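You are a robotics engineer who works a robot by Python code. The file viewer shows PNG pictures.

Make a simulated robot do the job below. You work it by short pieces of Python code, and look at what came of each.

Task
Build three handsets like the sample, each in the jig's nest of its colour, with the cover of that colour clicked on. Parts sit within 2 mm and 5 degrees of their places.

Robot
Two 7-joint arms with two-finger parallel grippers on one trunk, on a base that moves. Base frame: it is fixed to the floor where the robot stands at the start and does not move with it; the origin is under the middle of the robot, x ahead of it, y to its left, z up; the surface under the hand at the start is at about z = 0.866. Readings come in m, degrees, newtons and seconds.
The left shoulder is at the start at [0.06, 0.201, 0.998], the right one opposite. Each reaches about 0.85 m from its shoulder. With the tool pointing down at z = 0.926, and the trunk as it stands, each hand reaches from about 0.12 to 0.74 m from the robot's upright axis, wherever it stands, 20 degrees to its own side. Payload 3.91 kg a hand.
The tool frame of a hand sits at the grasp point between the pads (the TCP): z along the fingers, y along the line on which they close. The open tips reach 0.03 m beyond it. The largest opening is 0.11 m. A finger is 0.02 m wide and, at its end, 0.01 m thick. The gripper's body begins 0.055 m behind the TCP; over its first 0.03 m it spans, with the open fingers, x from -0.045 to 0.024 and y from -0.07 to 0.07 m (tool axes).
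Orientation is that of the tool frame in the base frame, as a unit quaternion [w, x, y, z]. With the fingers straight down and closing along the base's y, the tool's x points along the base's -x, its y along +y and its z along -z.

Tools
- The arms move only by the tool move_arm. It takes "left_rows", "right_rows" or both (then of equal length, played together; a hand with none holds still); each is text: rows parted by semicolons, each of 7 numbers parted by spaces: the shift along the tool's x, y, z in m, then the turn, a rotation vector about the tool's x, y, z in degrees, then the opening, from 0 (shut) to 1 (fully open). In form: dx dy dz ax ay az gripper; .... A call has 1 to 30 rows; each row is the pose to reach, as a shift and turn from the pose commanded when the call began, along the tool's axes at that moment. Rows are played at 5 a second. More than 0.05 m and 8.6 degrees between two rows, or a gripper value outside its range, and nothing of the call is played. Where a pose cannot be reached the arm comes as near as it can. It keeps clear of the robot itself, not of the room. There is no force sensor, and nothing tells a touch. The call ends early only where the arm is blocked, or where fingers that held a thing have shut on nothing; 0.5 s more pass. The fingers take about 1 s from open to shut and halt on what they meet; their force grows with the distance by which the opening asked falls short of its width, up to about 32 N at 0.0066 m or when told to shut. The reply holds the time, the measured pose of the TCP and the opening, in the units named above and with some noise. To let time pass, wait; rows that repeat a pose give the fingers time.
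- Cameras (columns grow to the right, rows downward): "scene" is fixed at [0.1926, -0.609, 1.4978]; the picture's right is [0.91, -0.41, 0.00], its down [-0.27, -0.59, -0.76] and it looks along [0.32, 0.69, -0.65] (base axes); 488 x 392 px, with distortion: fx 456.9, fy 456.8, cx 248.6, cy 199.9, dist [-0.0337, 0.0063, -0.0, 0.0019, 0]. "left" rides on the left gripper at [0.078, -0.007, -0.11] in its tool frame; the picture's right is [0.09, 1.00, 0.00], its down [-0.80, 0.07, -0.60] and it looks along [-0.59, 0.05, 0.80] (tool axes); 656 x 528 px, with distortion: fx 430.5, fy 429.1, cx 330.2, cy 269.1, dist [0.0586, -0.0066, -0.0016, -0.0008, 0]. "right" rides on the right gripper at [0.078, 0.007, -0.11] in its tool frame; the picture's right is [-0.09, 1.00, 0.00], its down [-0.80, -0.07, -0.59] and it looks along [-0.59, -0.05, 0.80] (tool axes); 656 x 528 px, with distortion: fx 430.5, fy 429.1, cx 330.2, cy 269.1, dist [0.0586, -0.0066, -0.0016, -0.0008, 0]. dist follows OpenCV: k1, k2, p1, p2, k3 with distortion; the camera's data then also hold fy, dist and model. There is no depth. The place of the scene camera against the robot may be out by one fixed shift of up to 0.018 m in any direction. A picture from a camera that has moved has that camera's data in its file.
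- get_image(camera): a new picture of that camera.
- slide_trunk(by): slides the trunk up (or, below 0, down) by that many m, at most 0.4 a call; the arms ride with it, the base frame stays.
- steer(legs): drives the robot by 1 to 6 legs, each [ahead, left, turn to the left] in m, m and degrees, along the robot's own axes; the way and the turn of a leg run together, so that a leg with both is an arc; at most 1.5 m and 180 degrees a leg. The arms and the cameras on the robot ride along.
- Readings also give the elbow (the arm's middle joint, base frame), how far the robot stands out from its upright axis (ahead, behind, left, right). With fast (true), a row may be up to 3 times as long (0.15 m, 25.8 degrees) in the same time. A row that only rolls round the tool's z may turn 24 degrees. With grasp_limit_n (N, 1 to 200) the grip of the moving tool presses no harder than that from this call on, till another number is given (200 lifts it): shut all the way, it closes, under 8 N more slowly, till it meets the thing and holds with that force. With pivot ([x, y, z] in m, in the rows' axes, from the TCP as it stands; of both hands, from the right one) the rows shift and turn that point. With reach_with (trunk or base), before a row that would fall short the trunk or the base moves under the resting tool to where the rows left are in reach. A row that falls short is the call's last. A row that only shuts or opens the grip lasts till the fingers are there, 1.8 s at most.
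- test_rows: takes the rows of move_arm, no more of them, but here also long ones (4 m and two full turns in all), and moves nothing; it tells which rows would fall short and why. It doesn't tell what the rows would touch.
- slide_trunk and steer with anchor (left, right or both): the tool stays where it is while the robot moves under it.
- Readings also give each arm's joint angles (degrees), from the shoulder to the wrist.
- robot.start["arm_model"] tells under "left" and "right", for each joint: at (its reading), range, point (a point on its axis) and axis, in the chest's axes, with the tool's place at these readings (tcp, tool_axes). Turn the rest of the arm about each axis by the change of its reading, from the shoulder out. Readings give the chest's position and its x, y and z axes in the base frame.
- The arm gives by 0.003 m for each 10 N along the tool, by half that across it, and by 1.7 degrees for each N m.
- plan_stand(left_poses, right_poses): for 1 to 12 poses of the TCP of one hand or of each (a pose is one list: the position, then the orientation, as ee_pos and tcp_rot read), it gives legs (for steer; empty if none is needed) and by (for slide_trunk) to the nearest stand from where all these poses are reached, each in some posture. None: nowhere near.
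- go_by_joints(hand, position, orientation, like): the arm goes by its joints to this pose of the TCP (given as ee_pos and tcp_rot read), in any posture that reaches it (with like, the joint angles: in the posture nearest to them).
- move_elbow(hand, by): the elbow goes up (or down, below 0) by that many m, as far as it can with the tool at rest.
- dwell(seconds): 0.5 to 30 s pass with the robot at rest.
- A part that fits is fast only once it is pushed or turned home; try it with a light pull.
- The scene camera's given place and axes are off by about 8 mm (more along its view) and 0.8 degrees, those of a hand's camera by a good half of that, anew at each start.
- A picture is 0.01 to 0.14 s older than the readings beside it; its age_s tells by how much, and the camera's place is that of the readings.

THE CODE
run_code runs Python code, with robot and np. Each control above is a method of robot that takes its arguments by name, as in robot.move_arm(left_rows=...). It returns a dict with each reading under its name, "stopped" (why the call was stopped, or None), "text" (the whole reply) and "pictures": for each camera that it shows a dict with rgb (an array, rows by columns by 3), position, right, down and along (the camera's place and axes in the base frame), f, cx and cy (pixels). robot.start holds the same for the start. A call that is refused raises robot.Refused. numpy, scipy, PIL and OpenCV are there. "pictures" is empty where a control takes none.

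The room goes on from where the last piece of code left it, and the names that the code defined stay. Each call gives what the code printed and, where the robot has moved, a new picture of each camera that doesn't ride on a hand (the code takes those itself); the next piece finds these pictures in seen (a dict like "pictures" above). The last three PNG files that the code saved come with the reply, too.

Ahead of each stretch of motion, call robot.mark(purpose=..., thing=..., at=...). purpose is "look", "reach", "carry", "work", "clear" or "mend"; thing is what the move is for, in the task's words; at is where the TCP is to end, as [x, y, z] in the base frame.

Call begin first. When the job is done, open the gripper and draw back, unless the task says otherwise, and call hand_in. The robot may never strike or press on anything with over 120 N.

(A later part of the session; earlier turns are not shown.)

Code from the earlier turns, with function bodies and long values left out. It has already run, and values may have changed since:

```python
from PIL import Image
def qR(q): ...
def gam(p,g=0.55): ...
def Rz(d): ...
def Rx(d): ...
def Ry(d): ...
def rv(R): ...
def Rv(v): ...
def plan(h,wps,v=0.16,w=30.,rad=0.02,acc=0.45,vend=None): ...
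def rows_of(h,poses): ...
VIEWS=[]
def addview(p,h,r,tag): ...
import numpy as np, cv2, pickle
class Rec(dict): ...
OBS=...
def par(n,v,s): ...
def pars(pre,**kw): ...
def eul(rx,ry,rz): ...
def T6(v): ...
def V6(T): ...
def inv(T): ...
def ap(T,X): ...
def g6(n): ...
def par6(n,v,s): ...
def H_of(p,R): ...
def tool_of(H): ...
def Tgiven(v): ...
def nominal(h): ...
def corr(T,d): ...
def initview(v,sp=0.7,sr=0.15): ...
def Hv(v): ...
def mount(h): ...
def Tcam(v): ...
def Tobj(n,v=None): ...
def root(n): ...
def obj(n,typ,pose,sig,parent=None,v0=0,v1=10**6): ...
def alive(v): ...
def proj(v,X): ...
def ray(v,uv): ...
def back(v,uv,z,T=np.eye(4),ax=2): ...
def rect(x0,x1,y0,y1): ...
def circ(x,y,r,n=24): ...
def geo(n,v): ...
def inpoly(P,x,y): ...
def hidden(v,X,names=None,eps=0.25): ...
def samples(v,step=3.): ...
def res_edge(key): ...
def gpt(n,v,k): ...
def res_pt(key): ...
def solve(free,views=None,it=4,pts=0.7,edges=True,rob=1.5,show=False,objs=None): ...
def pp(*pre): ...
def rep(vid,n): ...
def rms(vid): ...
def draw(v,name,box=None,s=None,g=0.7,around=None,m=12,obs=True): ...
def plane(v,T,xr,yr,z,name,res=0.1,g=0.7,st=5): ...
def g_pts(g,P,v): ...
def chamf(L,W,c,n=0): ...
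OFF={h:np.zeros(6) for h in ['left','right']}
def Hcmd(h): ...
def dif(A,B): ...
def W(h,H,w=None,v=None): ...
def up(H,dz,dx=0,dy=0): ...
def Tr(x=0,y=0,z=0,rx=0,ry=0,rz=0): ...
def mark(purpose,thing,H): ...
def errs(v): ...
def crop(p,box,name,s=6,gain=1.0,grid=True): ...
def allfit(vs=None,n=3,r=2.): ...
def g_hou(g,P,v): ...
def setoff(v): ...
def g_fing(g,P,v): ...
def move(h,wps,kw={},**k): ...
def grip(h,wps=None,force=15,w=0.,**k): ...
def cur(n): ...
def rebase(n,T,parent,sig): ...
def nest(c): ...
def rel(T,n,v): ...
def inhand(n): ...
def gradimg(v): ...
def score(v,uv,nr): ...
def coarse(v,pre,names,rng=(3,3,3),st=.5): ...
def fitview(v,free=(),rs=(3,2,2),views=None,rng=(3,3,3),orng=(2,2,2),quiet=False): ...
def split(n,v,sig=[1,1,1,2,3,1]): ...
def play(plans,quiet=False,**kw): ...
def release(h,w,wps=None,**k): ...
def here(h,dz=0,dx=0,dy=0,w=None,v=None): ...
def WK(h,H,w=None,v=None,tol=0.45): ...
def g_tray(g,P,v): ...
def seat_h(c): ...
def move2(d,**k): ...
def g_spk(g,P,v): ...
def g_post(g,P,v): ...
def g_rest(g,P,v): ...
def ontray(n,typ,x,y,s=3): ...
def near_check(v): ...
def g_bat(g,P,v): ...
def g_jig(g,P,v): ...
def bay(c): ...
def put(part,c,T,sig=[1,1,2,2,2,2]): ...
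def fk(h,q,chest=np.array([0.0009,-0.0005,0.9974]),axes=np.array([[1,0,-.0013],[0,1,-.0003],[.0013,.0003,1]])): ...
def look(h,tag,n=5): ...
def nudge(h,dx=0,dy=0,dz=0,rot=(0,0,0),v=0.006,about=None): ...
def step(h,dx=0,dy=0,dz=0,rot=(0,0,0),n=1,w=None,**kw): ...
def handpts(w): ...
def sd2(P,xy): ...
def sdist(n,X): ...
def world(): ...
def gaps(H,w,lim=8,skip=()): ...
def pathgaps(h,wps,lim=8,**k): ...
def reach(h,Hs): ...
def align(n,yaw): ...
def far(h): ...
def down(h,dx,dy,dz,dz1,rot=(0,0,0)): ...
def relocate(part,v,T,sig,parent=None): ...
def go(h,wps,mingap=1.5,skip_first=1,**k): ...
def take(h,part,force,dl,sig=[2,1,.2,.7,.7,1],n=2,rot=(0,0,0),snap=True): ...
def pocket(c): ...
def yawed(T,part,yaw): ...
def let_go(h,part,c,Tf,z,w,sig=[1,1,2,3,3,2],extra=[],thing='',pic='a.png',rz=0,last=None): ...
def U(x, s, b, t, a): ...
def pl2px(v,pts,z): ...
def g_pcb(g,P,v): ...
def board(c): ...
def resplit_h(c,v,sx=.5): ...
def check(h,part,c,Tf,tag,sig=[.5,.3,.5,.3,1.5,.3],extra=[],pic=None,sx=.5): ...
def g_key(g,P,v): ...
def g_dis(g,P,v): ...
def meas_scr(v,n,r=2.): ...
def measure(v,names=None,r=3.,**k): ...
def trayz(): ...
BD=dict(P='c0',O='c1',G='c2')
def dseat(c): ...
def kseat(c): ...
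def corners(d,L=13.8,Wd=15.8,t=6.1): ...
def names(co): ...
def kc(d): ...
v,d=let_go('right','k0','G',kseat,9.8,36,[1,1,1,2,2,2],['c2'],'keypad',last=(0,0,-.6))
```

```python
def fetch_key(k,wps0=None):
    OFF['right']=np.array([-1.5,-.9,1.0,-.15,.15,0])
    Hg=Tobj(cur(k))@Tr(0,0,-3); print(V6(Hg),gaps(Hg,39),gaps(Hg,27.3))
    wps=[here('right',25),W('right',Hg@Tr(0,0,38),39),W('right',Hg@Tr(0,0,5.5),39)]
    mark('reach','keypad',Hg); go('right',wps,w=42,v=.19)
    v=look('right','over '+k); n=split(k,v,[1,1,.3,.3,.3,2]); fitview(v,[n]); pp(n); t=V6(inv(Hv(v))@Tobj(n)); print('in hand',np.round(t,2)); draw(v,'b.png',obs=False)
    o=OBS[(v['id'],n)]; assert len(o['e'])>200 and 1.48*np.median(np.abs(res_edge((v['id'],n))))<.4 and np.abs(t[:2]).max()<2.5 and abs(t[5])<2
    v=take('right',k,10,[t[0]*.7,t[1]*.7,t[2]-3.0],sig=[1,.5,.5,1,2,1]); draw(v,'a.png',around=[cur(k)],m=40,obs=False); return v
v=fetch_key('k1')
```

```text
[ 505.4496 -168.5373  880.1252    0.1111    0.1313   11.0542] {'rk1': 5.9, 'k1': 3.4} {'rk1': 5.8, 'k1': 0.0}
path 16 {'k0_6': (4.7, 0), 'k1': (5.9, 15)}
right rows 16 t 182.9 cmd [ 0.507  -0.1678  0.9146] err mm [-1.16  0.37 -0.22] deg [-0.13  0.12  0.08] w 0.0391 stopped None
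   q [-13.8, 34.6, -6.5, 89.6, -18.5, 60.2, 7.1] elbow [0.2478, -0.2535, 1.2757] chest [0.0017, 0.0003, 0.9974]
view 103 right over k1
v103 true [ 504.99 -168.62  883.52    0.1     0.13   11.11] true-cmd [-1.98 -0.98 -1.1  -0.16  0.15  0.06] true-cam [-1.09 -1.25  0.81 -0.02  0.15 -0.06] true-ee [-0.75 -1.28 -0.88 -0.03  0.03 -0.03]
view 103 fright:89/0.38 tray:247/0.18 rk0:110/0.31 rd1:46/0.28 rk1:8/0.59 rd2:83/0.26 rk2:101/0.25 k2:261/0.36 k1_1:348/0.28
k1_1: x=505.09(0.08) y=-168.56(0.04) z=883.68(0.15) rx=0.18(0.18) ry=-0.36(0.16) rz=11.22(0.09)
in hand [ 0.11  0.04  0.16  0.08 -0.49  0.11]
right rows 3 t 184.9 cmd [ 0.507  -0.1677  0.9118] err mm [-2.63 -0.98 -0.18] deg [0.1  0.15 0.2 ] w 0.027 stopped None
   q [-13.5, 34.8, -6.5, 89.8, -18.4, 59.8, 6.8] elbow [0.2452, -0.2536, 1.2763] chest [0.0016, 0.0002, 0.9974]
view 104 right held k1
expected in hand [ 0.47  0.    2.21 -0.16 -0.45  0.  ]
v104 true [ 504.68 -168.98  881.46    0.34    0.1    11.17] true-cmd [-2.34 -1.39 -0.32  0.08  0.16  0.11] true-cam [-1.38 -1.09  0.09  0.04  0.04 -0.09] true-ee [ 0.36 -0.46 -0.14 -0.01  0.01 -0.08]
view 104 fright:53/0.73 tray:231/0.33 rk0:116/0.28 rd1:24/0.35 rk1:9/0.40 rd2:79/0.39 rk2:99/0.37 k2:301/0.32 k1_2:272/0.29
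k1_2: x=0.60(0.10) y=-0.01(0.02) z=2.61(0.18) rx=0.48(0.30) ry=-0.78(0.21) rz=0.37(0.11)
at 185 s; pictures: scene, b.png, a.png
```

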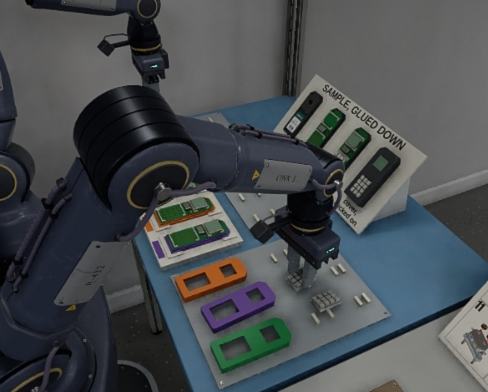

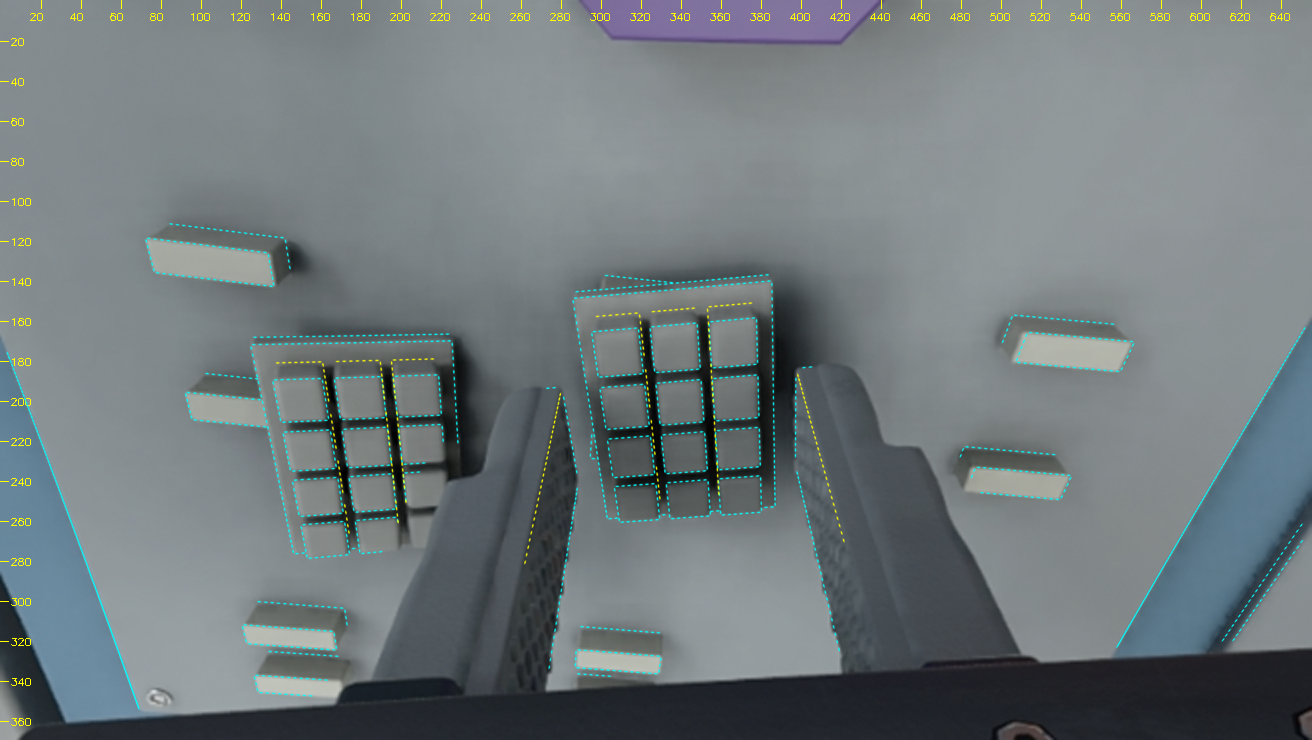

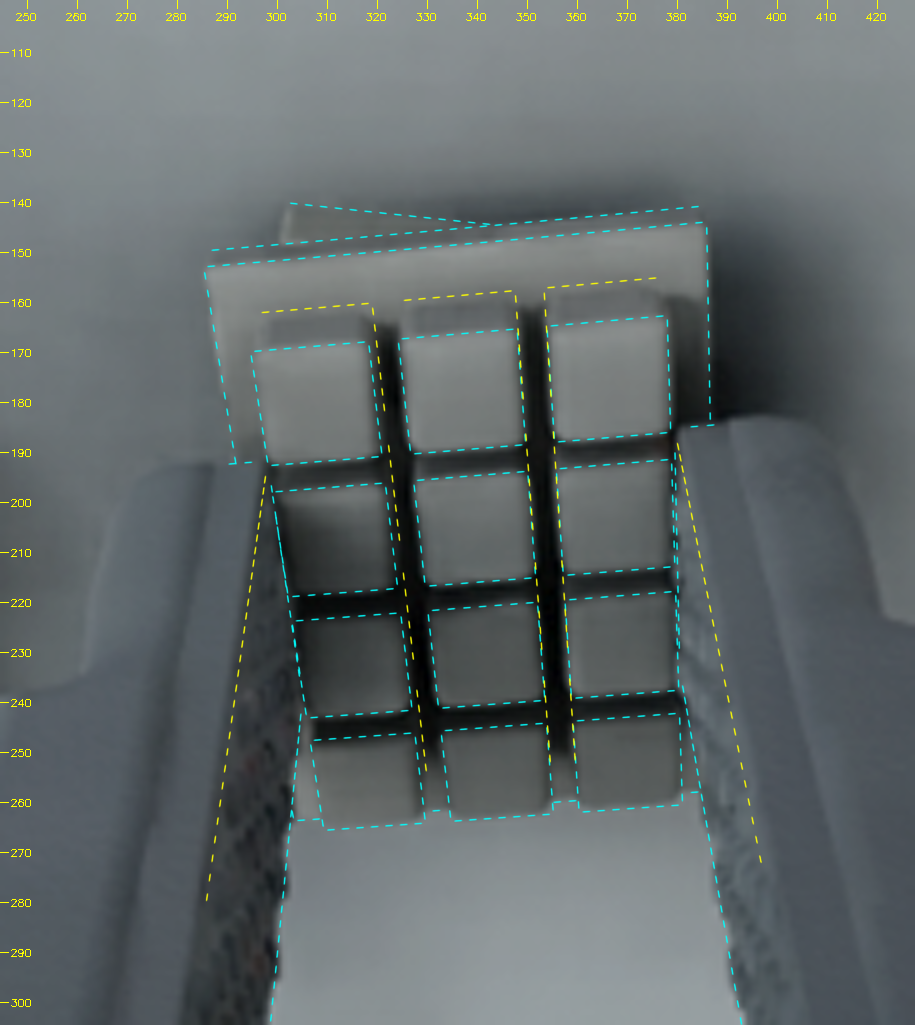

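```python
def bring_key(k,c,wps0=None):
    OFF['right']=np.array([-1.4,-1.3,.2,-.1,.05,-.1])
    Ht=kseat(c)@Tr(0,0,14.8,.2,-.5,0)@inv(inhand(k)); print(V6(Ht),gaps(Ht,27),gaps(up(Ht,-4.7),36))
    wps=(wps0 or [here('right',40)])+[W('right',up(Ht,24)),W('right',Ht)]
    mark('carry','keypad',Ht); go('right',wps,skip_first=2)
    v,d=check('right',k,c,kseat,k+' over '+c,sig=[.5,.3,.4,.4,2,.3],extra=[BD[c]],sx=.3,pic='a.png'); C=kc(d); draw(v,'b.png',obs=False); return v,d,C
v,d,C=bring_key('k1','O')
n=split('k0',v,[1,1,1,2,2,1]); measure(v,[n]); solve([n]); measure(v,[n],r=2); solve([n]); print('k0 seen from the side',np.round(rel(kseat('G'),'k0',v),2)); draw(v,'c.png',around=[n],m=25,obs=False)
```

```text
[348.9485  89.7225 896.1398  -0.2677   0.3341  -0.4552] {} {'hO_17': 7.9, 'c1_10': 5.8}
path 15 {}
right rows 15 t 188.2 cmd [0.3505 0.0911 0.9259] err mm [-2.6  -0.81 -2.04] deg [ 0.05 -0.17 -0.22] w 0.0272 stopped None
   q [-49.1, 40.6, -1.6, 97.3, -14.4, 58.2, 57.7] elbow [0.2061, -0.136, 1.2964] chest [0.0014, 0.0009, 0.9974]
view 105 right k1 over O
v105 true [347.94  90.07 894.85  -0.17   0.29  -0.65] true-cmd [-2.41 -0.95 -1.09 -0.01  0.   -0.3 ] true-cam [-0.54 -0.57  0.21 -0.17  0.1  -0.17] true-ee [ 0.1  -0.17  0.95 -0.06  0.17 -0.08]
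view 105 fright:33/0.89 jig:222/0.60 tray:53/0.72 hP_17:197/0.32 c0_9:424/0.23 k0_6:363/0.29 hG_20:230/0.38 c2_12:138/0.29 k1_3:238/0.28 hO_18:128/0.35 c1_11:83/0.23 d1_5:48/0.10 d0_6:37/0.40 d2_6:28/0.40
k1_3: x=0.38(0.10) y=-0.01(0.02) z=3.10(0.18) rx=0.52(0.24) ry=-0.90(0.22) rz=0.38(0.10)
hO_18: x=0.48(0.04) y=-0.45(0.07) z=8.12(0.03) rx=-0.00(0.05) ry=0.00(0.05) rz=-0.35(0.08)
c1_11: x=0.76(0.07) y=-0.32(0.05) z=10.14(0.05) rx=0.02(0.05) ry=0.11(0.05) rz=-0.12(0.07)
105 hO_18 top0:1/-0.35 top4:2/-0.18 top5:41/-0.18 topb5:28/-0.13 fl0:8/-0.25 fl4:6/-0.21 fl6:42/0.14
==> part in target frame [-1.27  0.26 14.    0.34 -0.68 -0.07]  tips over housing 12.98
bottom centre [-1.152   0.3212  4.2001] corner heights FL FR NL NR [4.57 4.37 4.03 3.83]
k0 seen from the side [-0.3  -0.51 10.69  0.19 -0.21 -0.33]
at 188 s; pictures: scene, a.png, b.png, c.png
```

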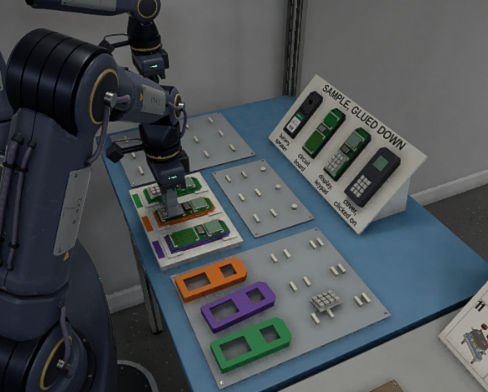

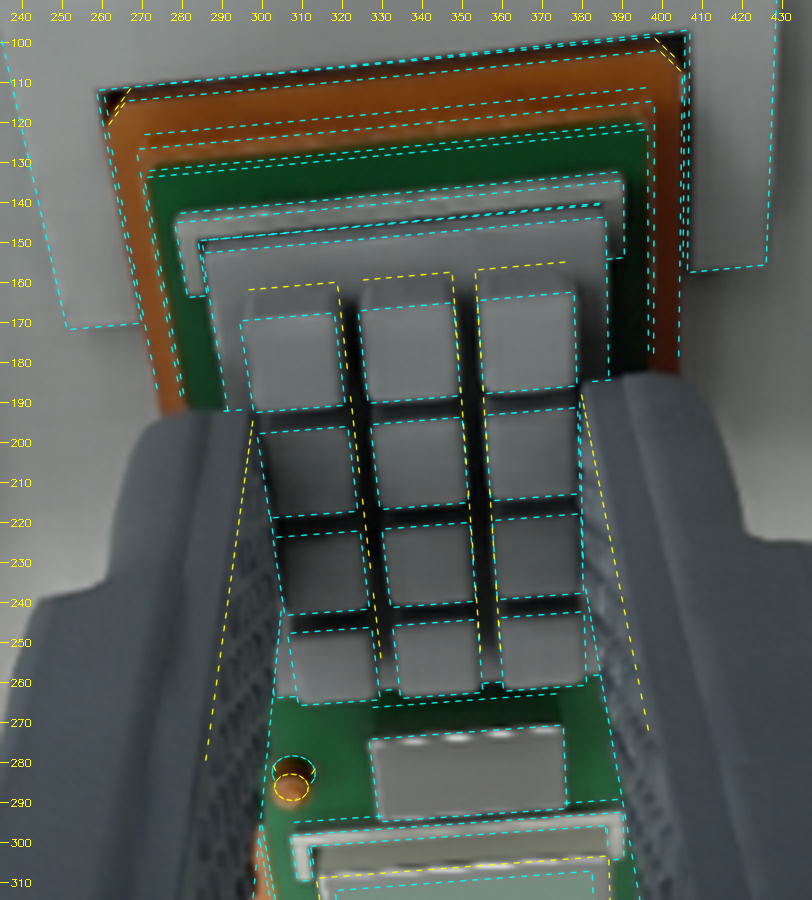

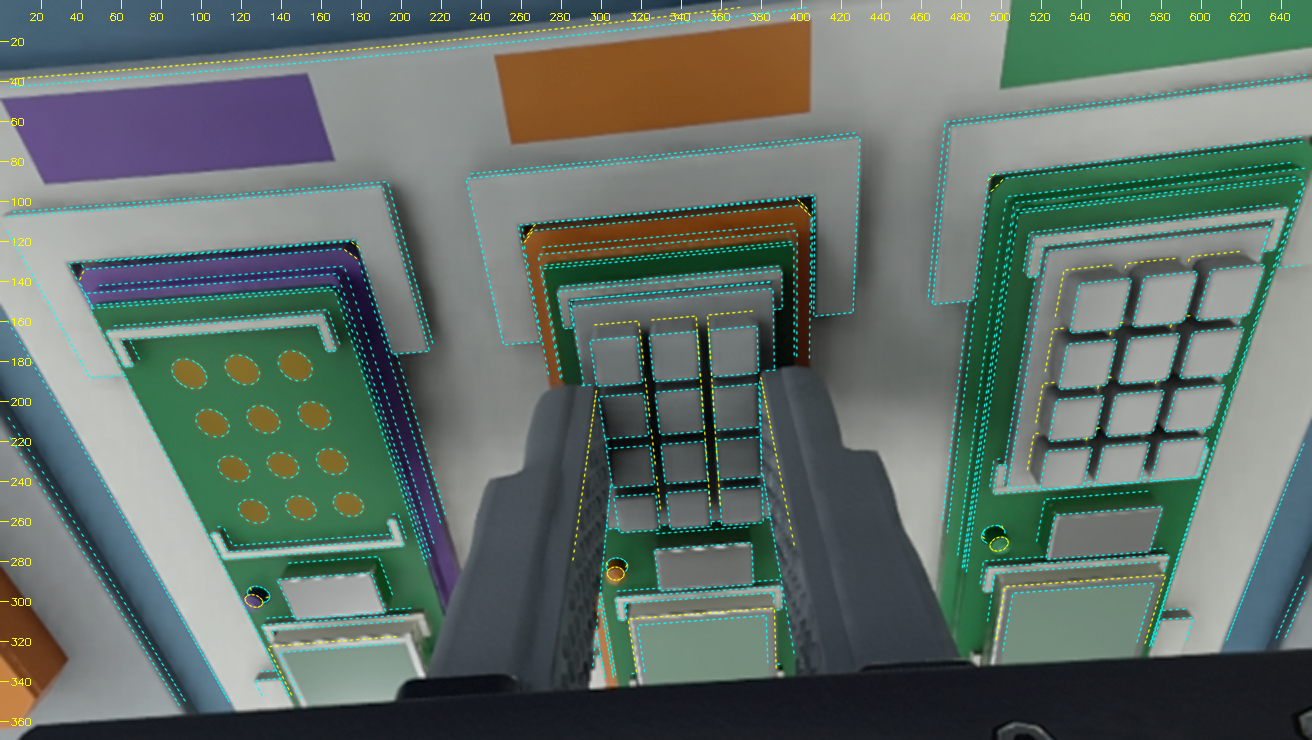

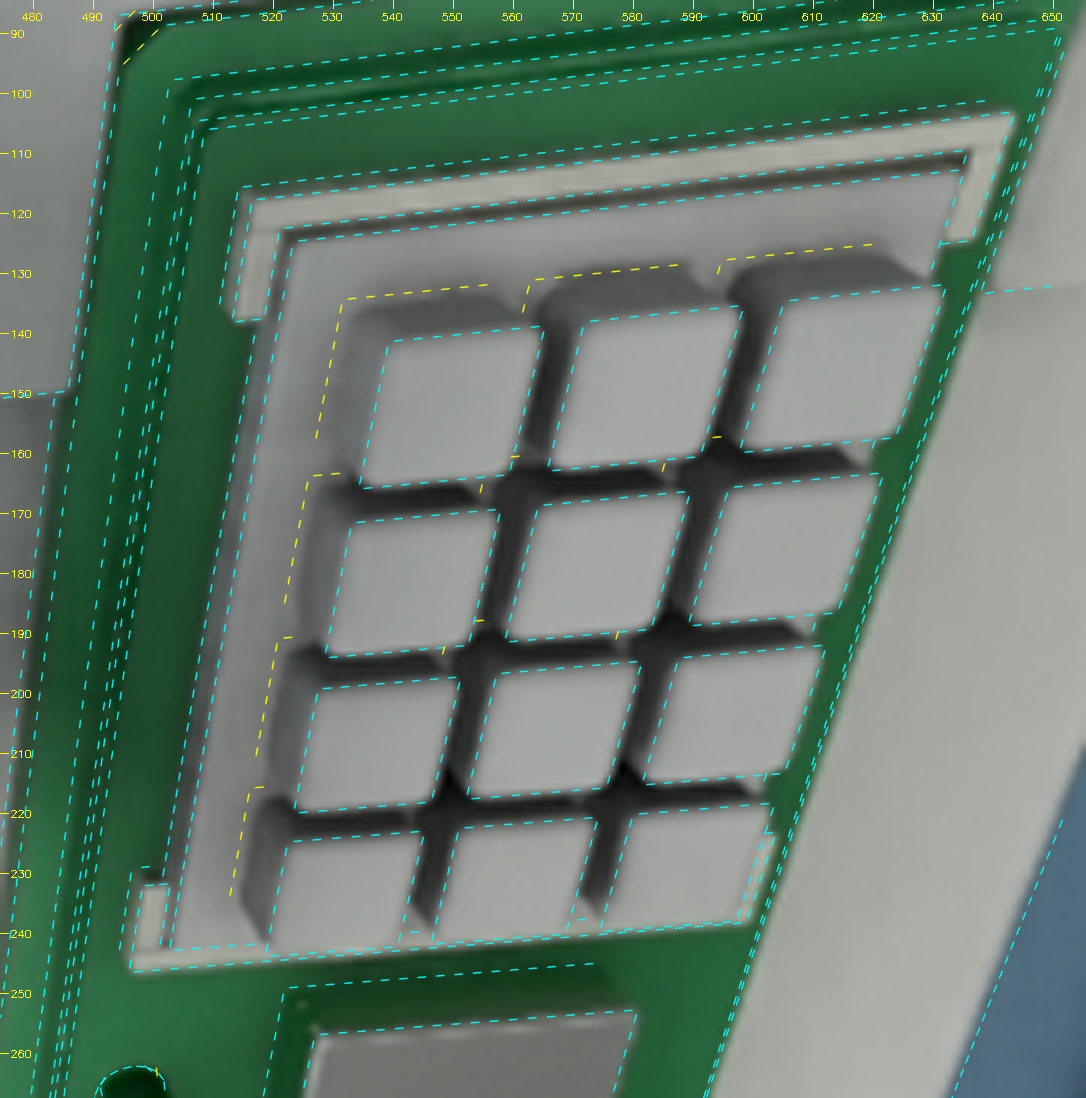

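```python
def kc(d): return corners(d,22.8,16.85,10.6)
def lower_key(k,c,dx,dy,dz,dz1,rz=0):
    down('right',dx,dy,dz,dz1,rot=(0,0,rz))
    v,d=check('right',k,c,kseat,k+' lower',sig=[.3,.3,.2,.4,1,.3],extra=[BD[c]],sx=.3,pic='a.png'); C=kc(d)
    if C[:,2].max()<1.4 and np.abs(d[:2]).max()<.8:
        v,d=let_go('right',k,c,kseat,10.6,36,[1,1,1,2,2,2],[BD[c]],'keypad',last=(0,0,-.5) if C[:,2].mean()>.7 else None); C=kc(d); print('RELEASED')
    return v,d
v,d=lower_key('k1','O',1.0,-.2,-3.0,-.3)
```

```text
right rows 2 t 189.0 cmd [0.3515 0.0909 0.9229] err mm [-2.1  -0.81  0.56] deg [ 0.28 -0.17 -0.22] w 0.0272 stopped None
   q [-49.0, 40.7, -1.6, 97.3, -14.5, 57.8, 57.5] elbow [0.2048, -0.1315, 1.2959] chest [0.0011, 0.0009, 0.9974]
view 106 right k1 lower
v106 true [349.41  89.91 893.88   0.04   0.17  -0.63] true-cmd [-1.94 -0.91  0.94  0.2  -0.11 -0.27] true-cam [-0.48  1.59  0.66  0.08  0.11 -0.13] true-ee [ 0.07 -0.25  0.38 -0.08  0.06 -0.05]
view 106 fright:35/0.95 jig:241/0.46 tray:52/0.80 hP_17:208/0.33 c0_9:443/0.21 hG_20:251/0.35 c2_12:160/0.34 k0_7:376/0.19 k1_4:271/0.28 hO_19:121/0.39 c1_12:116/0.27 d1_5:50/0.14 d0_6:38/0.48 d2_6:29/0.52
k1_4: x=0.35(0.07) y=-0.02(0.02) z=3.17(0.13) rx=0.52(0.24) ry=-0.91(0.20) rz=0.36(0.10)
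hO_19: x=0.49(0.04) y=-0.48(0.07) z=8.12(0.03) rx=-0.00(0.05) ry=0.00(0.05) rz=-0.35(0.08)
c1_12: x=0.84(0.05) y=-0.23(0.05) z=10.18(0.05) rx=0.01(0.05) ry=0.09(0.05) rz=-0.11(0.07)
106 hO_19 top0:1/-0.93 top4:2/-0.03 top5:40/-0.24 topb5:20/0.07 fl0:9/-0.19 fl4:6/-0.34 fl6:43/0.14
==> part in target frame [ 0.09  0.01 13.08  0.55 -0.79 -0.09]  tips over housing 12.00
bottom centre [0.2354 0.1172 2.4786] corner heights FL FR NL NR [2.96 2.63 2.33 2.  ]
at 189 s; pictures: scene, a.png
```

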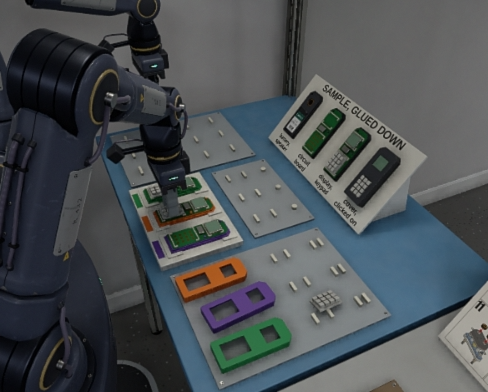

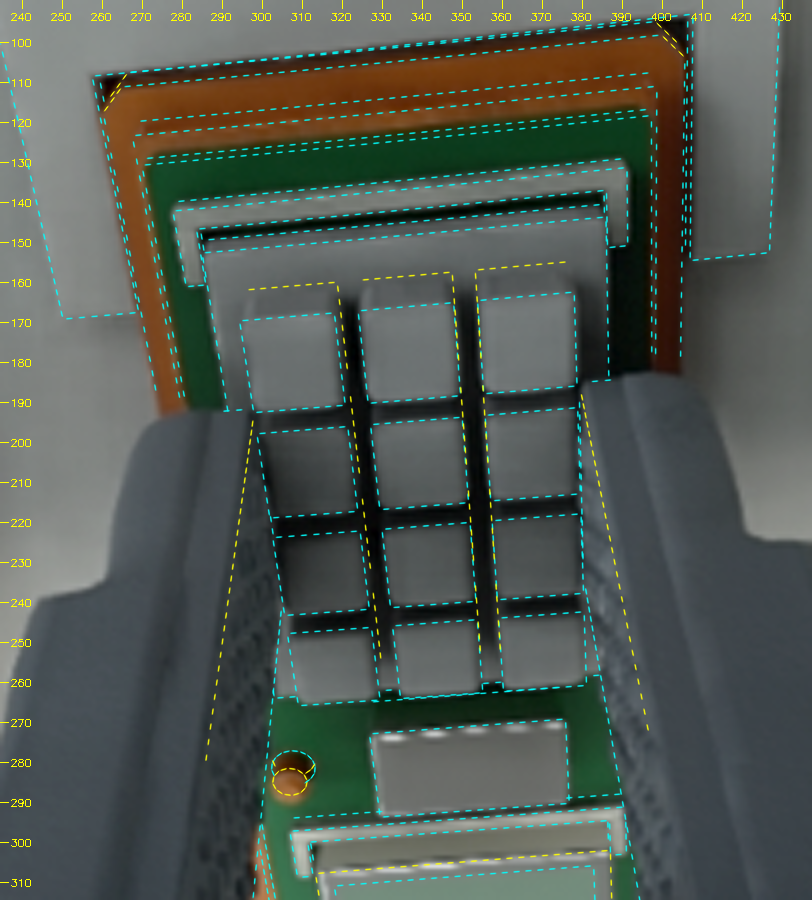

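```python
v,d=lower_key('k1','O',-.4,-.35,-.8,.3)
```

```text
right rows 2 t 189.5 cmd [0.3511 0.0906 0.9221] err mm [-1.5  -0.76  1.26] deg [ 0.39 -0.17 -0.1 ] w 0.0272 stopped None
   q [-48.9, 40.7, -1.6, 97.4, -14.5, 57.7, 57.4] elbow [0.2066, -0.1353, 1.2937] chest [0.0011, 0.001, 0.9974]
view 107 right k1 lower
v107 true [349.56  89.68 893.73   0.15   0.17  -0.54] true-cmd [-1.38 -0.8   1.59  0.32 -0.12 -0.19] true-cam [-0.52 -0.05  1.34 -0.02  0.11 -0.1 ] true-ee [ 0.02 -0.24  0.33 -0.08  0.06 -0.08]
view 107 fright:35/0.97 jig:243/0.49 tray:52/0.87 hP_17:213/0.33 c0_9:443/0.18 hG_20:252/0.32 c2_12:161/0.31 k0_7:378/0.18 k1_5:272/0.27 hO_20:120/0.32 c1_13:118/0.18 d1_5:51/0.12 d0_6:38/0.58 d2_6:29/0.42
k1_5: x=0.33(0.07) y=0.02(0.02) z=3.21(0.13) rx=0.52(0.24) ry=-0.86(0.20) rz=0.40(0.10)
hO_20: x=0.49(0.04) y=-0.52(0.07) z=8.12(0.03) rx=-0.00(0.05) ry=0.00(0.05) rz=-0.32(0.08)
c1_13: x=1.06(0.05) y=-0.37(0.05) z=10.19(0.05) rx=0.00(0.05) ry=0.08(0.05) rz=-0.14(0.07)
107 hO_20 top0:1/-0.46 top4:2/-0.04 top5:42/-0.20 topb5:16/0.08 fl0:9/-0.17 fl4:7/-0.26 fl6:43/0.17
==> part in target frame [ 0.01 -0.07 12.95  0.68 -0.72  0.07]  tips over housing 11.86
bottom centre [0.1465 0.0554 2.3515] corner heights FL FR NL NR [2.84 2.44 2.26 1.86]
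at 190 s; pictures: scene, a.png
```

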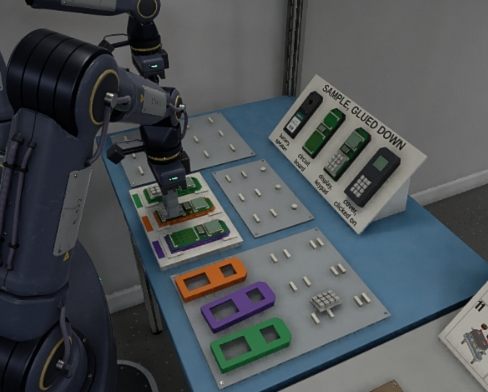

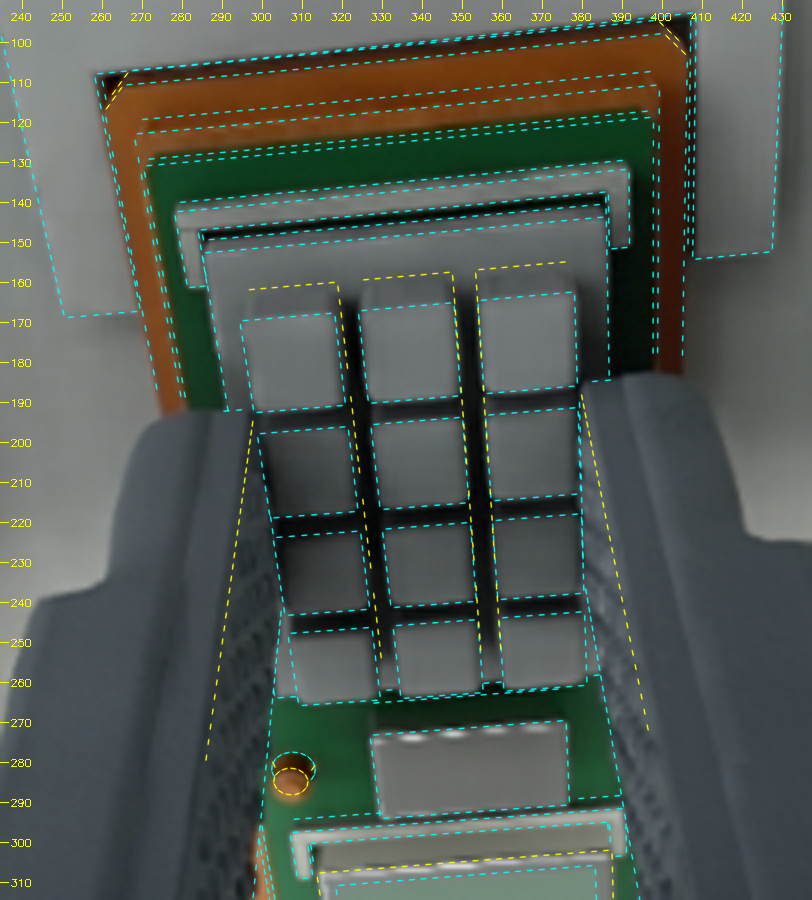

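```python
ims=[]
for vi in(100,101,102,107):
    q=VIEWS[vi]; a=np.clip(q['rgb'].astype(float)/255,0,1)**.5
    row=[cv2.resize(a[y0:y0+45,x0:x0+35],None,fx=8,fy=8,interpolation=cv2.INTER_CUBIC) for x0,y0 in((270,135),(368,125),(292,240),(365,235))]
    ims.append(np.hstack(row))
im=np.vstack(ims); im=np.clip((im-.15)/.65,0,1); Image.fromarray((im*255).astype(np.uint8)).save('a.png')
rep(107,cur('k1')); rep(107,cur('c1'))
```

```text
107 k1_5 base0:8/-0.30 base1:1/0.23 base2:8/-0.13 base3:32/0.00 bot3:33/0.17 k00_0:6/0.49 k00_1:6/-0.18 k00_2:2/1.10 k00_3:6/-0.28 k01_0:6/0.14 k01_1:6/-0.18 k01_2:2/0.51 k01_3:6/-0.19 k02_0:2/-0.07 k02_1:6/-0.29 k02_2:6/0.01 k02_3:6/-0.19 k10_0:5/0.26 k10_1:5/-0.00 k10_2:2/0.84 k10_3:6/-0.24 k11_0:5/0.10 k11_1:5/0.01 k11_2:2/-0.13 k11_3:6/-0.13 k12_0:2/-0.20 k12_1:5/-0.13 k12_3:6/-0.13 k20_0:5/-0.09 k20_1:5/-0.12 k20_2:1/-0.15 k20_3:4/0.96 k21_0:5/-0.08 k21_1:5/0.16 k21_2:1/1.23 k21_3:5/0.12 k22_0:1/-0.53 k22_1:5/0.03 k22_2:3/0.04 k22_3:5/-0.17 k30_0:4/0.86 k30_1:5/0.24 k30_2:2/-0.66 k30_3:5/1.59 k31_0:4/0.14 k31_2:2/1.83 k31_3:5/-0.07 k32_0:2/0.18 k32_1:1/0.49 k32_2:1/-0.57 k32_3:5/1.04
107 c1_13 hole2:5/0.12 kn0:4/-0.01 kn3:32/0.10 kn6:4/-0.08 dn0:2/0.04 dn3:23/0.07 dn4:1/0.53 dn7:10/0.00 dnb7:10/0.35 dfb1:1/-0.70 can0:5/-0.18 can2:5/0.00 can3:14/0.13 canb3:2/-0.30
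at 190 s; pictures: a.png
```

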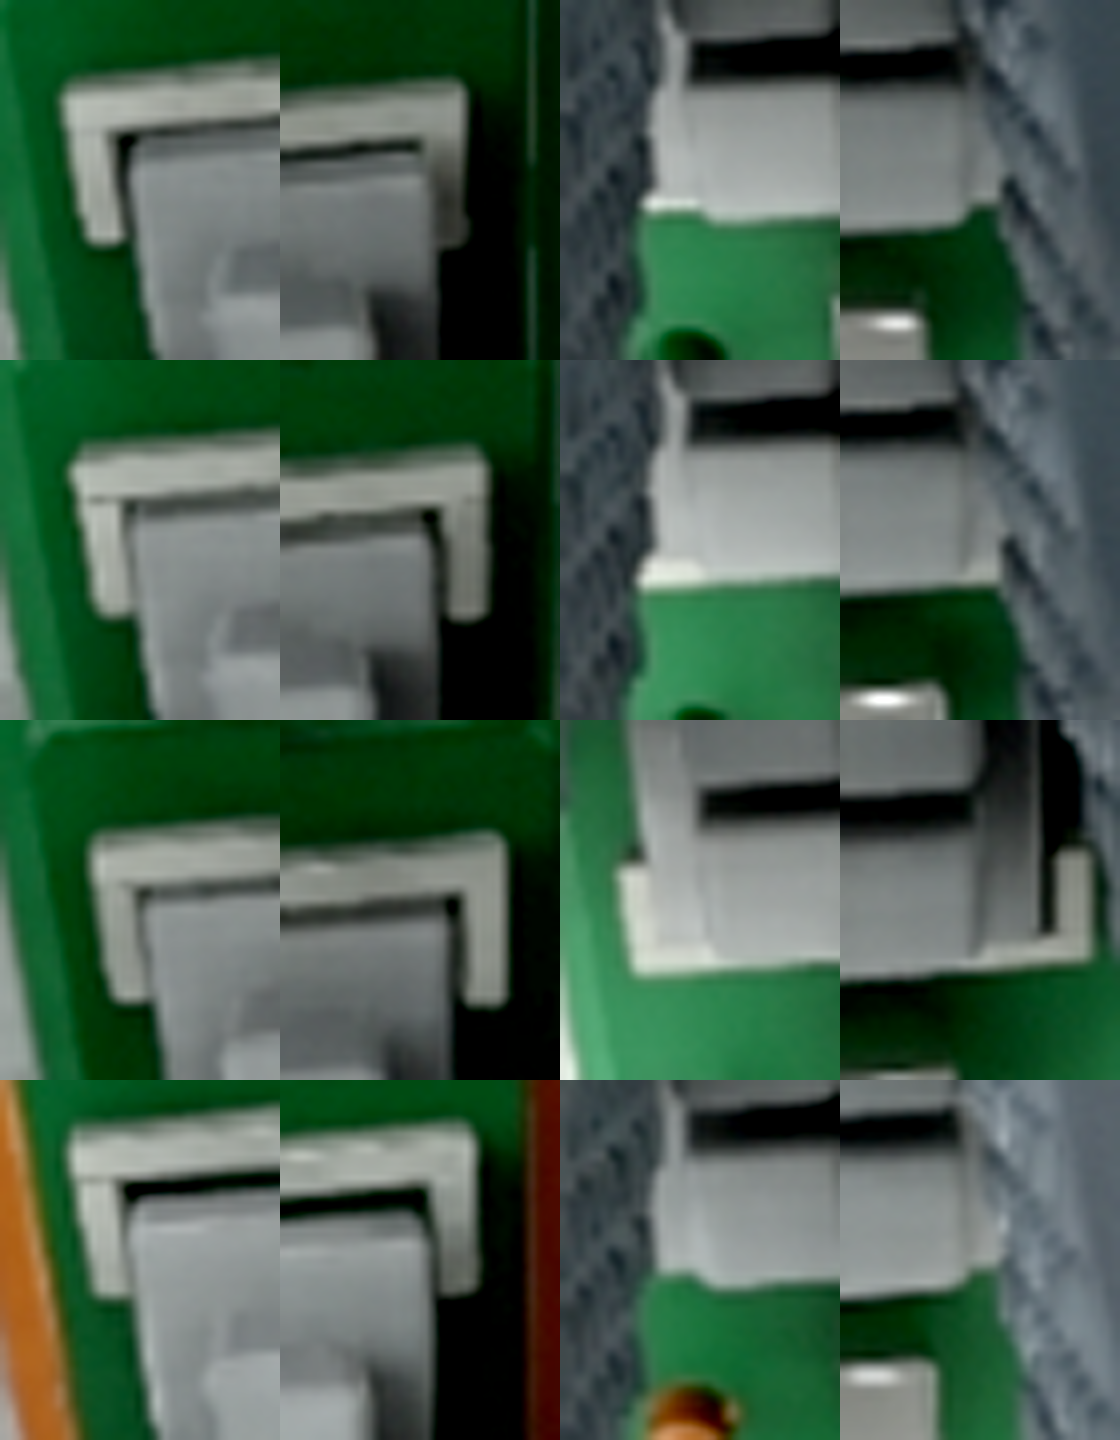

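```python
mark('mend','keypad',Hcmd('right'))
step('right',0,-.05,2.2)
v,d=check('right','k1','O',kseat,'k1 unloaded',sig=[.3,.3,.2,.4,1,.3],extra=['c1'],sx=.3,pic='a.png'); C=kc(d)
```

```text
right rows 1 t 190.2 cmd [0.3511 0.0905 0.9243] err mm [-4.3  -1.41  0.86] deg [ 0.05 -0.17 -0.1 ] w 0.0272 stopped None
   q [-49.0, 40.6, -1.6, 97.3, -14.4, 58.1, 57.6] elbow [0.2064, -0.1329, 1.2951] chest [0.0014, 0.001, 0.9973]
view 108 right k1 unloaded
v108 true [348.74  89.27 894.61  -0.1    0.28  -0.62] true-cmd [-2.21 -1.16  0.27  0.07 -0.01 -0.26] true-cam [ 0.35 -0.52  0.05 -0.08  0.09 -0.21] true-ee [ 2.    0.23 -0.59  0.02  0.16 -0.16]
view 108 fright:39/0.95 jig:226/0.52 tray:51/0.85 hP_17:194/0.28 c0_9:428/0.21 hG_20:240/0.48 c2_12:160/0.38 k0_7:371/0.16 k1_6:233/0.28 hO_21:124/0.35 c1_14:84/0.26 d1_5:50/0.11 d0_6:37/0.36 d2_6:28/0.44
k1_6: x=0.28(0.08) y=0.01(0.02) z=3.29(0.14) rx=0.53(0.24) ry=-0.78(0.20) rz=0.41(0.10)
hO_21: x=0.50(0.04) y=-0.50(0.07) z=8.12(0.03) rx=0.00(0.05) ry=-0.00(0.05) rz=-0.28(0.08)
c1_14: x=1.04(0.07) y=-0.59(0.05) z=10.20(0.05) rx=-0.00(0.05) ry=0.09(0.05) rz=-0.11(0.07)
108 hO_21 top0:1/-0.04 top4:3/0.16 top5:39/-0.21 topb5:21/-0.35 fl0:12/-0.12 fl4:6/-0.23 fl6:42/0.18
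==> part in target frame [-0.83 -0.24 13.9   0.44 -0.55 -0.02]  tips over housing 12.73
bottom centre [-0.7326 -0.1605  3.2974] corner heights FL FR NL NR [3.65 3.39 3.21 2.95]
at 190 s; pictures: scene, a.png
```

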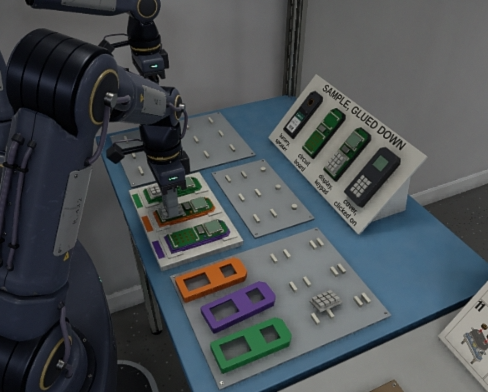

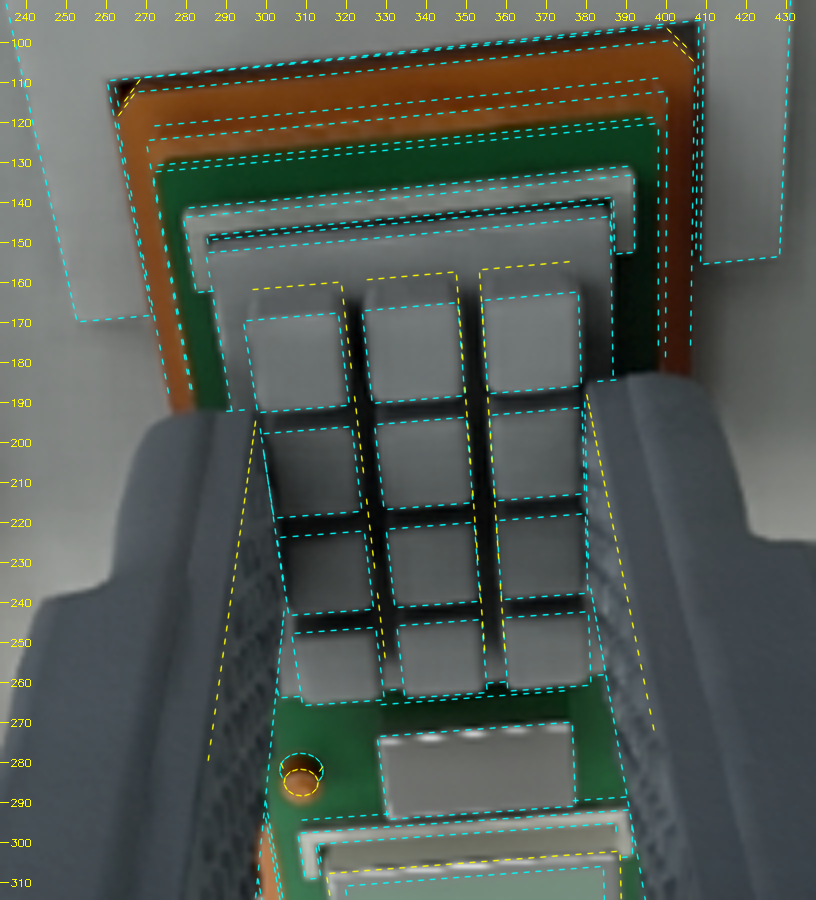

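```python
mark('carry','keypad',up(Hcmd('right'),-3))
v,d=lower_key('k1','O',.25,0.05,-3.0,-1.0)
```

```text
right rows 2 t 190.7 cmd [0.3513 0.0906 0.9213] err mm [-2.05 -0.36  0.26] deg [ 0.05 -0.17 -0.1 ] w 0.0272 stopped None
   q [-49.0, 40.9, -1.7, 97.4, -14.4, 57.7, 57.6] elbow [0.2051, -0.1296, 1.2965] chest [0.0014, 0.001, 0.9973]
view 109 right k1 lower
v109 true [349.05  89.91 892.11  -0.1    0.31  -0.6 ] true-cmd [-2.15 -0.57  0.77  0.07  0.03 -0.25] true-cam [ 0.75 -0.56  0.7   0.01  0.09 -0.1 ] true-ee [-0.19 -0.23  0.51  0.02  0.2  -0.14]
view 109 fright:37/0.99 jig:252/0.45 tray:46/1.01 hP_17:210/0.30 c0_9:443/0.20 hG_20:258/0.33 c2_12:161/0.26 k0_7:384/0.17 k1_7:244/0.30 hO_22:122/0.35 c1_15:109/0.24 d1_5:48/0.17 d0_6:36/0.24 d2_6:28/0.32
k1_7: x=0.31(0.08) y=-0.01(0.02) z=3.23(0.14) rx=0.48(0.24) ry=-0.69(0.19) rz=0.42(0.10)
hO_22: x=0.48(0.04) y=-0.50(0.07) z=8.12(0.03) rx=-0.00(0.05) ry=0.00(0.05) rz=-0.29(0.08)
c1_15: x=0.84(0.05) y=-0.55(0.05) z=10.21(0.05) rx=-0.00(0.05) ry=0.08(0.05) rz=-0.06(0.07)
109 hO_22 top0:1/-0.27 top4:2/-0.07 top5:41/-0.20 topb5:21/-0.23 fl0:8/-0.11 fl4:6/-0.22 fl6:43/0.22
==> part in target frame [-0.3   0.36 11.34  0.39 -0.41 -0.06]  tips over housing 10.24
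bottom centre [-0.2242  0.4359  0.739 ] corner heights FL FR NL NR [1.02 0.79 0.69 0.46]
right rows 2 t 191.6 cmd [0.3513 0.0906 0.9208] err mm [-0.45 -0.36  0.86] deg [ 0.05 -0.06 -0.1 ] w 0.0358 stopped None
   q [-48.9, 41.1, -1.7, 97.3, -14.5, 57.7, 57.5] elbow [0.2043, -0.1301, 1.2956] chest [0.0014, 0.001, 0.9973]
view 110 right released k1
v110 true [349.65  89.67 891.24  -0.16   0.37  -0.62] true-cmd [-1.55 -0.81  0.4   0.    0.08 -0.27] true-cam [ 0.04 -0.9   1.54 -0.07  0.06 -0.25] true-ee [-1.13 -0.47 -0.46 -0.05  0.14 -0.16]
view 110 fright:66/0.73 jig:271/0.44 tray:43/0.96 hP_17:178/0.26 c0_9:432/0.21 hG_20:232/0.32 c2_12:161/0.29 k0_7:390/0.16 k1_8:297/0.30 hO_23:149/0.32 c1_16:112/0.23 d1_5:34/0.12 d0_6:35/0.79 d2_6:21/0.45
==> released part in target frame [-0.13  0.12 10.76  0.39 -0.74 -0.16]
110 k1_8 base0:28/-0.10 base2:27/-0.57 base3:32/-0.05 k00_0:6/0.50 k00_1:6/-0.20 k00_2:2/0.89 k00_3:6/-0.33 k01_0:6/0.08 k01_1:6/-0.23 k01_2:2/0.18 k01_3:6/-0.21 k02_0:2/0.00 k02_1:6/-0.36 k02_2:6/0.36 k02_3:6/-0.18 k10_0:5/0.69 k10_1:5/-0.15 k10_2:2/0.88 k10_3:6/-0.03 k11_0:5/0.16 k11_1:5/-0.11 k11_2:2/-0.02 k11_3:6/-0.08 k12_0:2/0.09 k12_1:5/-0.18 k12_2:5/0.06 k12_3:6/-0.07 k20_0:5/1.71 k20_1:5/-0.03 k20_2:1/0.74 k20_3:5/0.38 k21_0:5/-0.02 k21_1:5/-0.03 k21_2:1/0.14 k21_3:5/-0.06 k22_0:1/-0.36 k22_1:5/0.04 k22_2:5/-0.02 k22_3:5/-0.29 k30_0:4/-0.23 k30_1:5/0.23 k30_2:2/0.22 k30_3:5/1.32 k31_0:4/0.29 k31_1:5/0.15 k31_2:2/1.26 k31_3:5/-0.19 k32_0:2/0.38 k32_1:5/0.13 k32_2:4/0.31 k32_3:5/0.76
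bottom centre [0.0093 0.1875 0.1658] corner heights FL FR NL NR [ 0.57  0.35 -0.01 -0.24]
RELEASED
at 192 s; pictures: scene, a.png
```

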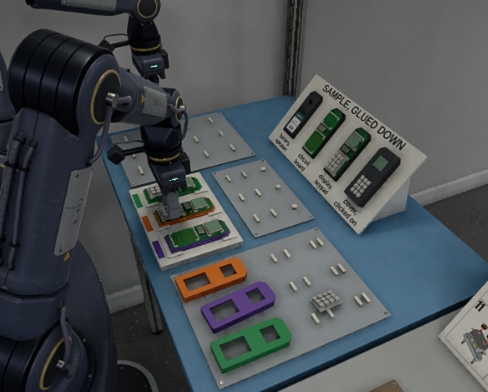

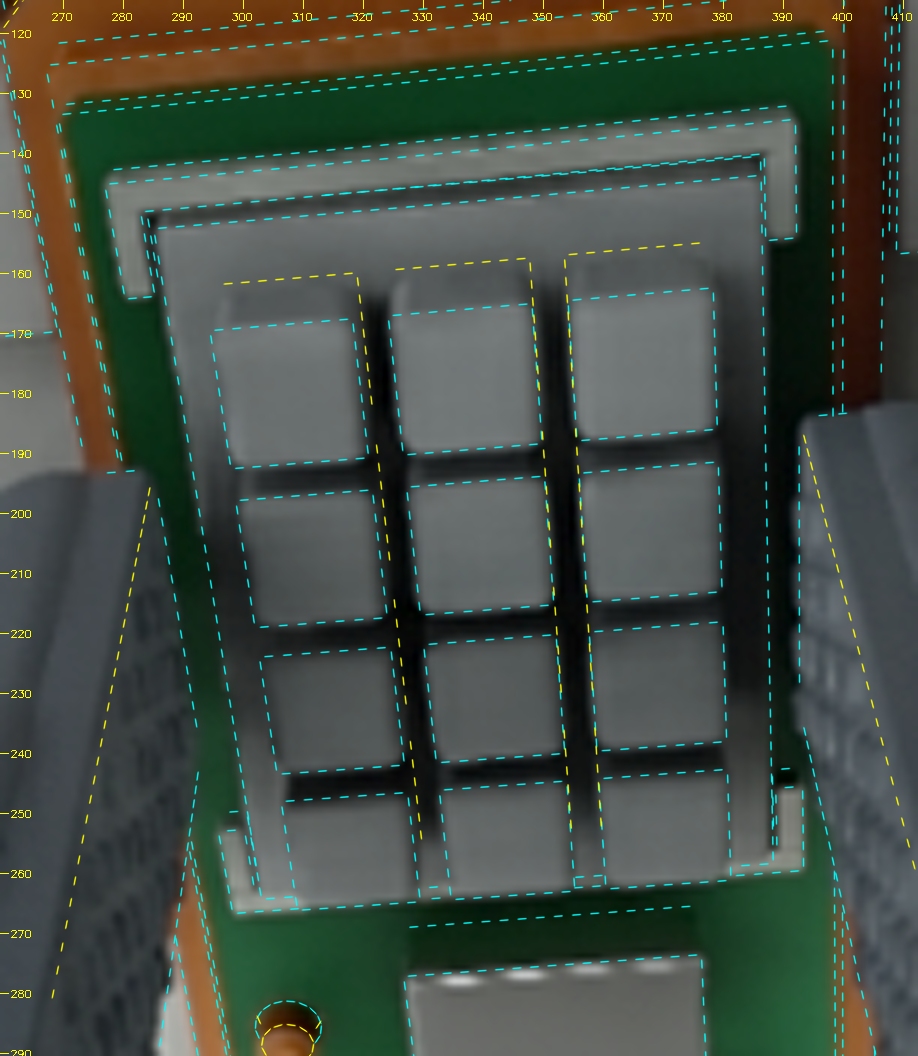

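```python
v=fetch_key('k2')
```

```text
[ 522.8065 -226.7377  876.6688  -16.5506   -0.0017    0.6675] {'tray': 2.0, 'k2': 3.4} {'tray': 3.7, 'rk2': 6.4, 'k2': 0.0}
path 15 {'k1_8': (5.7, 0), 'tray': (7.3, 14), 'k2': (5.9, 14)}
right rows 15 t 195.0 cmd [ 0.5241 -0.2158  0.9097] err mm [-3.21 -0.8   0.48] deg [ 0.08 -0.01 -0.18] w 0.039 stopped None
   q [-19.7, 38.8, -15.3, 86.5, -29.9, 63.7, 22.1] elbow [0.2591, -0.2245, 1.2702] chest [0.0018, 0.0003, 0.9974]
view 111 right over k2
v111 true [ 521.37 -225.75  881.94  -16.29   -0.14    0.49] true-cmd [-2.92 -1.48  1.    0.12  0.02 -0.18] true-cam [-1.07 -1.09  0.86  0.05  0.05 -0.01] true-ee [ 0.32 -0.72  0.53  0.04  0.02  0.  ]
view 111 fright:87/0.39 tray:117/0.11 rk1:135/0.41 rd2:88/0.22 rk2:79/0.33 k2_1:336/0.33
k2_1: x=522.58(0.09) y=-225.82(0.06) z=879.96(0.16) rx=-16.43(0.21) ry=-0.54(0.18) rz=0.98(0.11)
in hand [ 1.21  0.48 -1.92 -0.14 -0.53  0.36]
right rows 3 t 196.9 cmd [ 0.525  -0.2169  0.9049] err mm [-0.48  0.15  1.6 ] deg [-0.04  0.12 -0.08] w 0.0271 stopped None
   q [-19.4, 39.4, -15.3, 86.3, -29.9, 63.4, 22.1] elbow [0.2601, -0.2252, 1.2691] chest [0.0018, 0.0004, 0.9974]
view 112 right held k2
expected in hand [-0.26  0.    2.65 -0.09 -0.61  0.  ]
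v112 true [ 522.85 -226.61  877.43  -16.34   -0.04    0.52] true-cmd [-2.3  -1.29  1.31  0.06  0.11 -0.14] true-cam [ 0.63  0.45  0.81  0.14 -0.05 -0.14] true-ee [-1.75 -1.42 -0.3   0.1  -0.01 -0.06]
view 112 fright:51/0.76 tray:137/0.13 rd1:2/1.69 rk1:143/0.44 rd2:58/0.35 rk2:80/0.46 k2_2:273/0.27
k2_2: x=-0.36(0.09) y=-0.08(0.02) z=2.65(0.18) rx=0.45(0.31) ry=-1.08(0.24) rz=0.41(0.11)
at 197 s; pictures: scene, b.png, a.png
```

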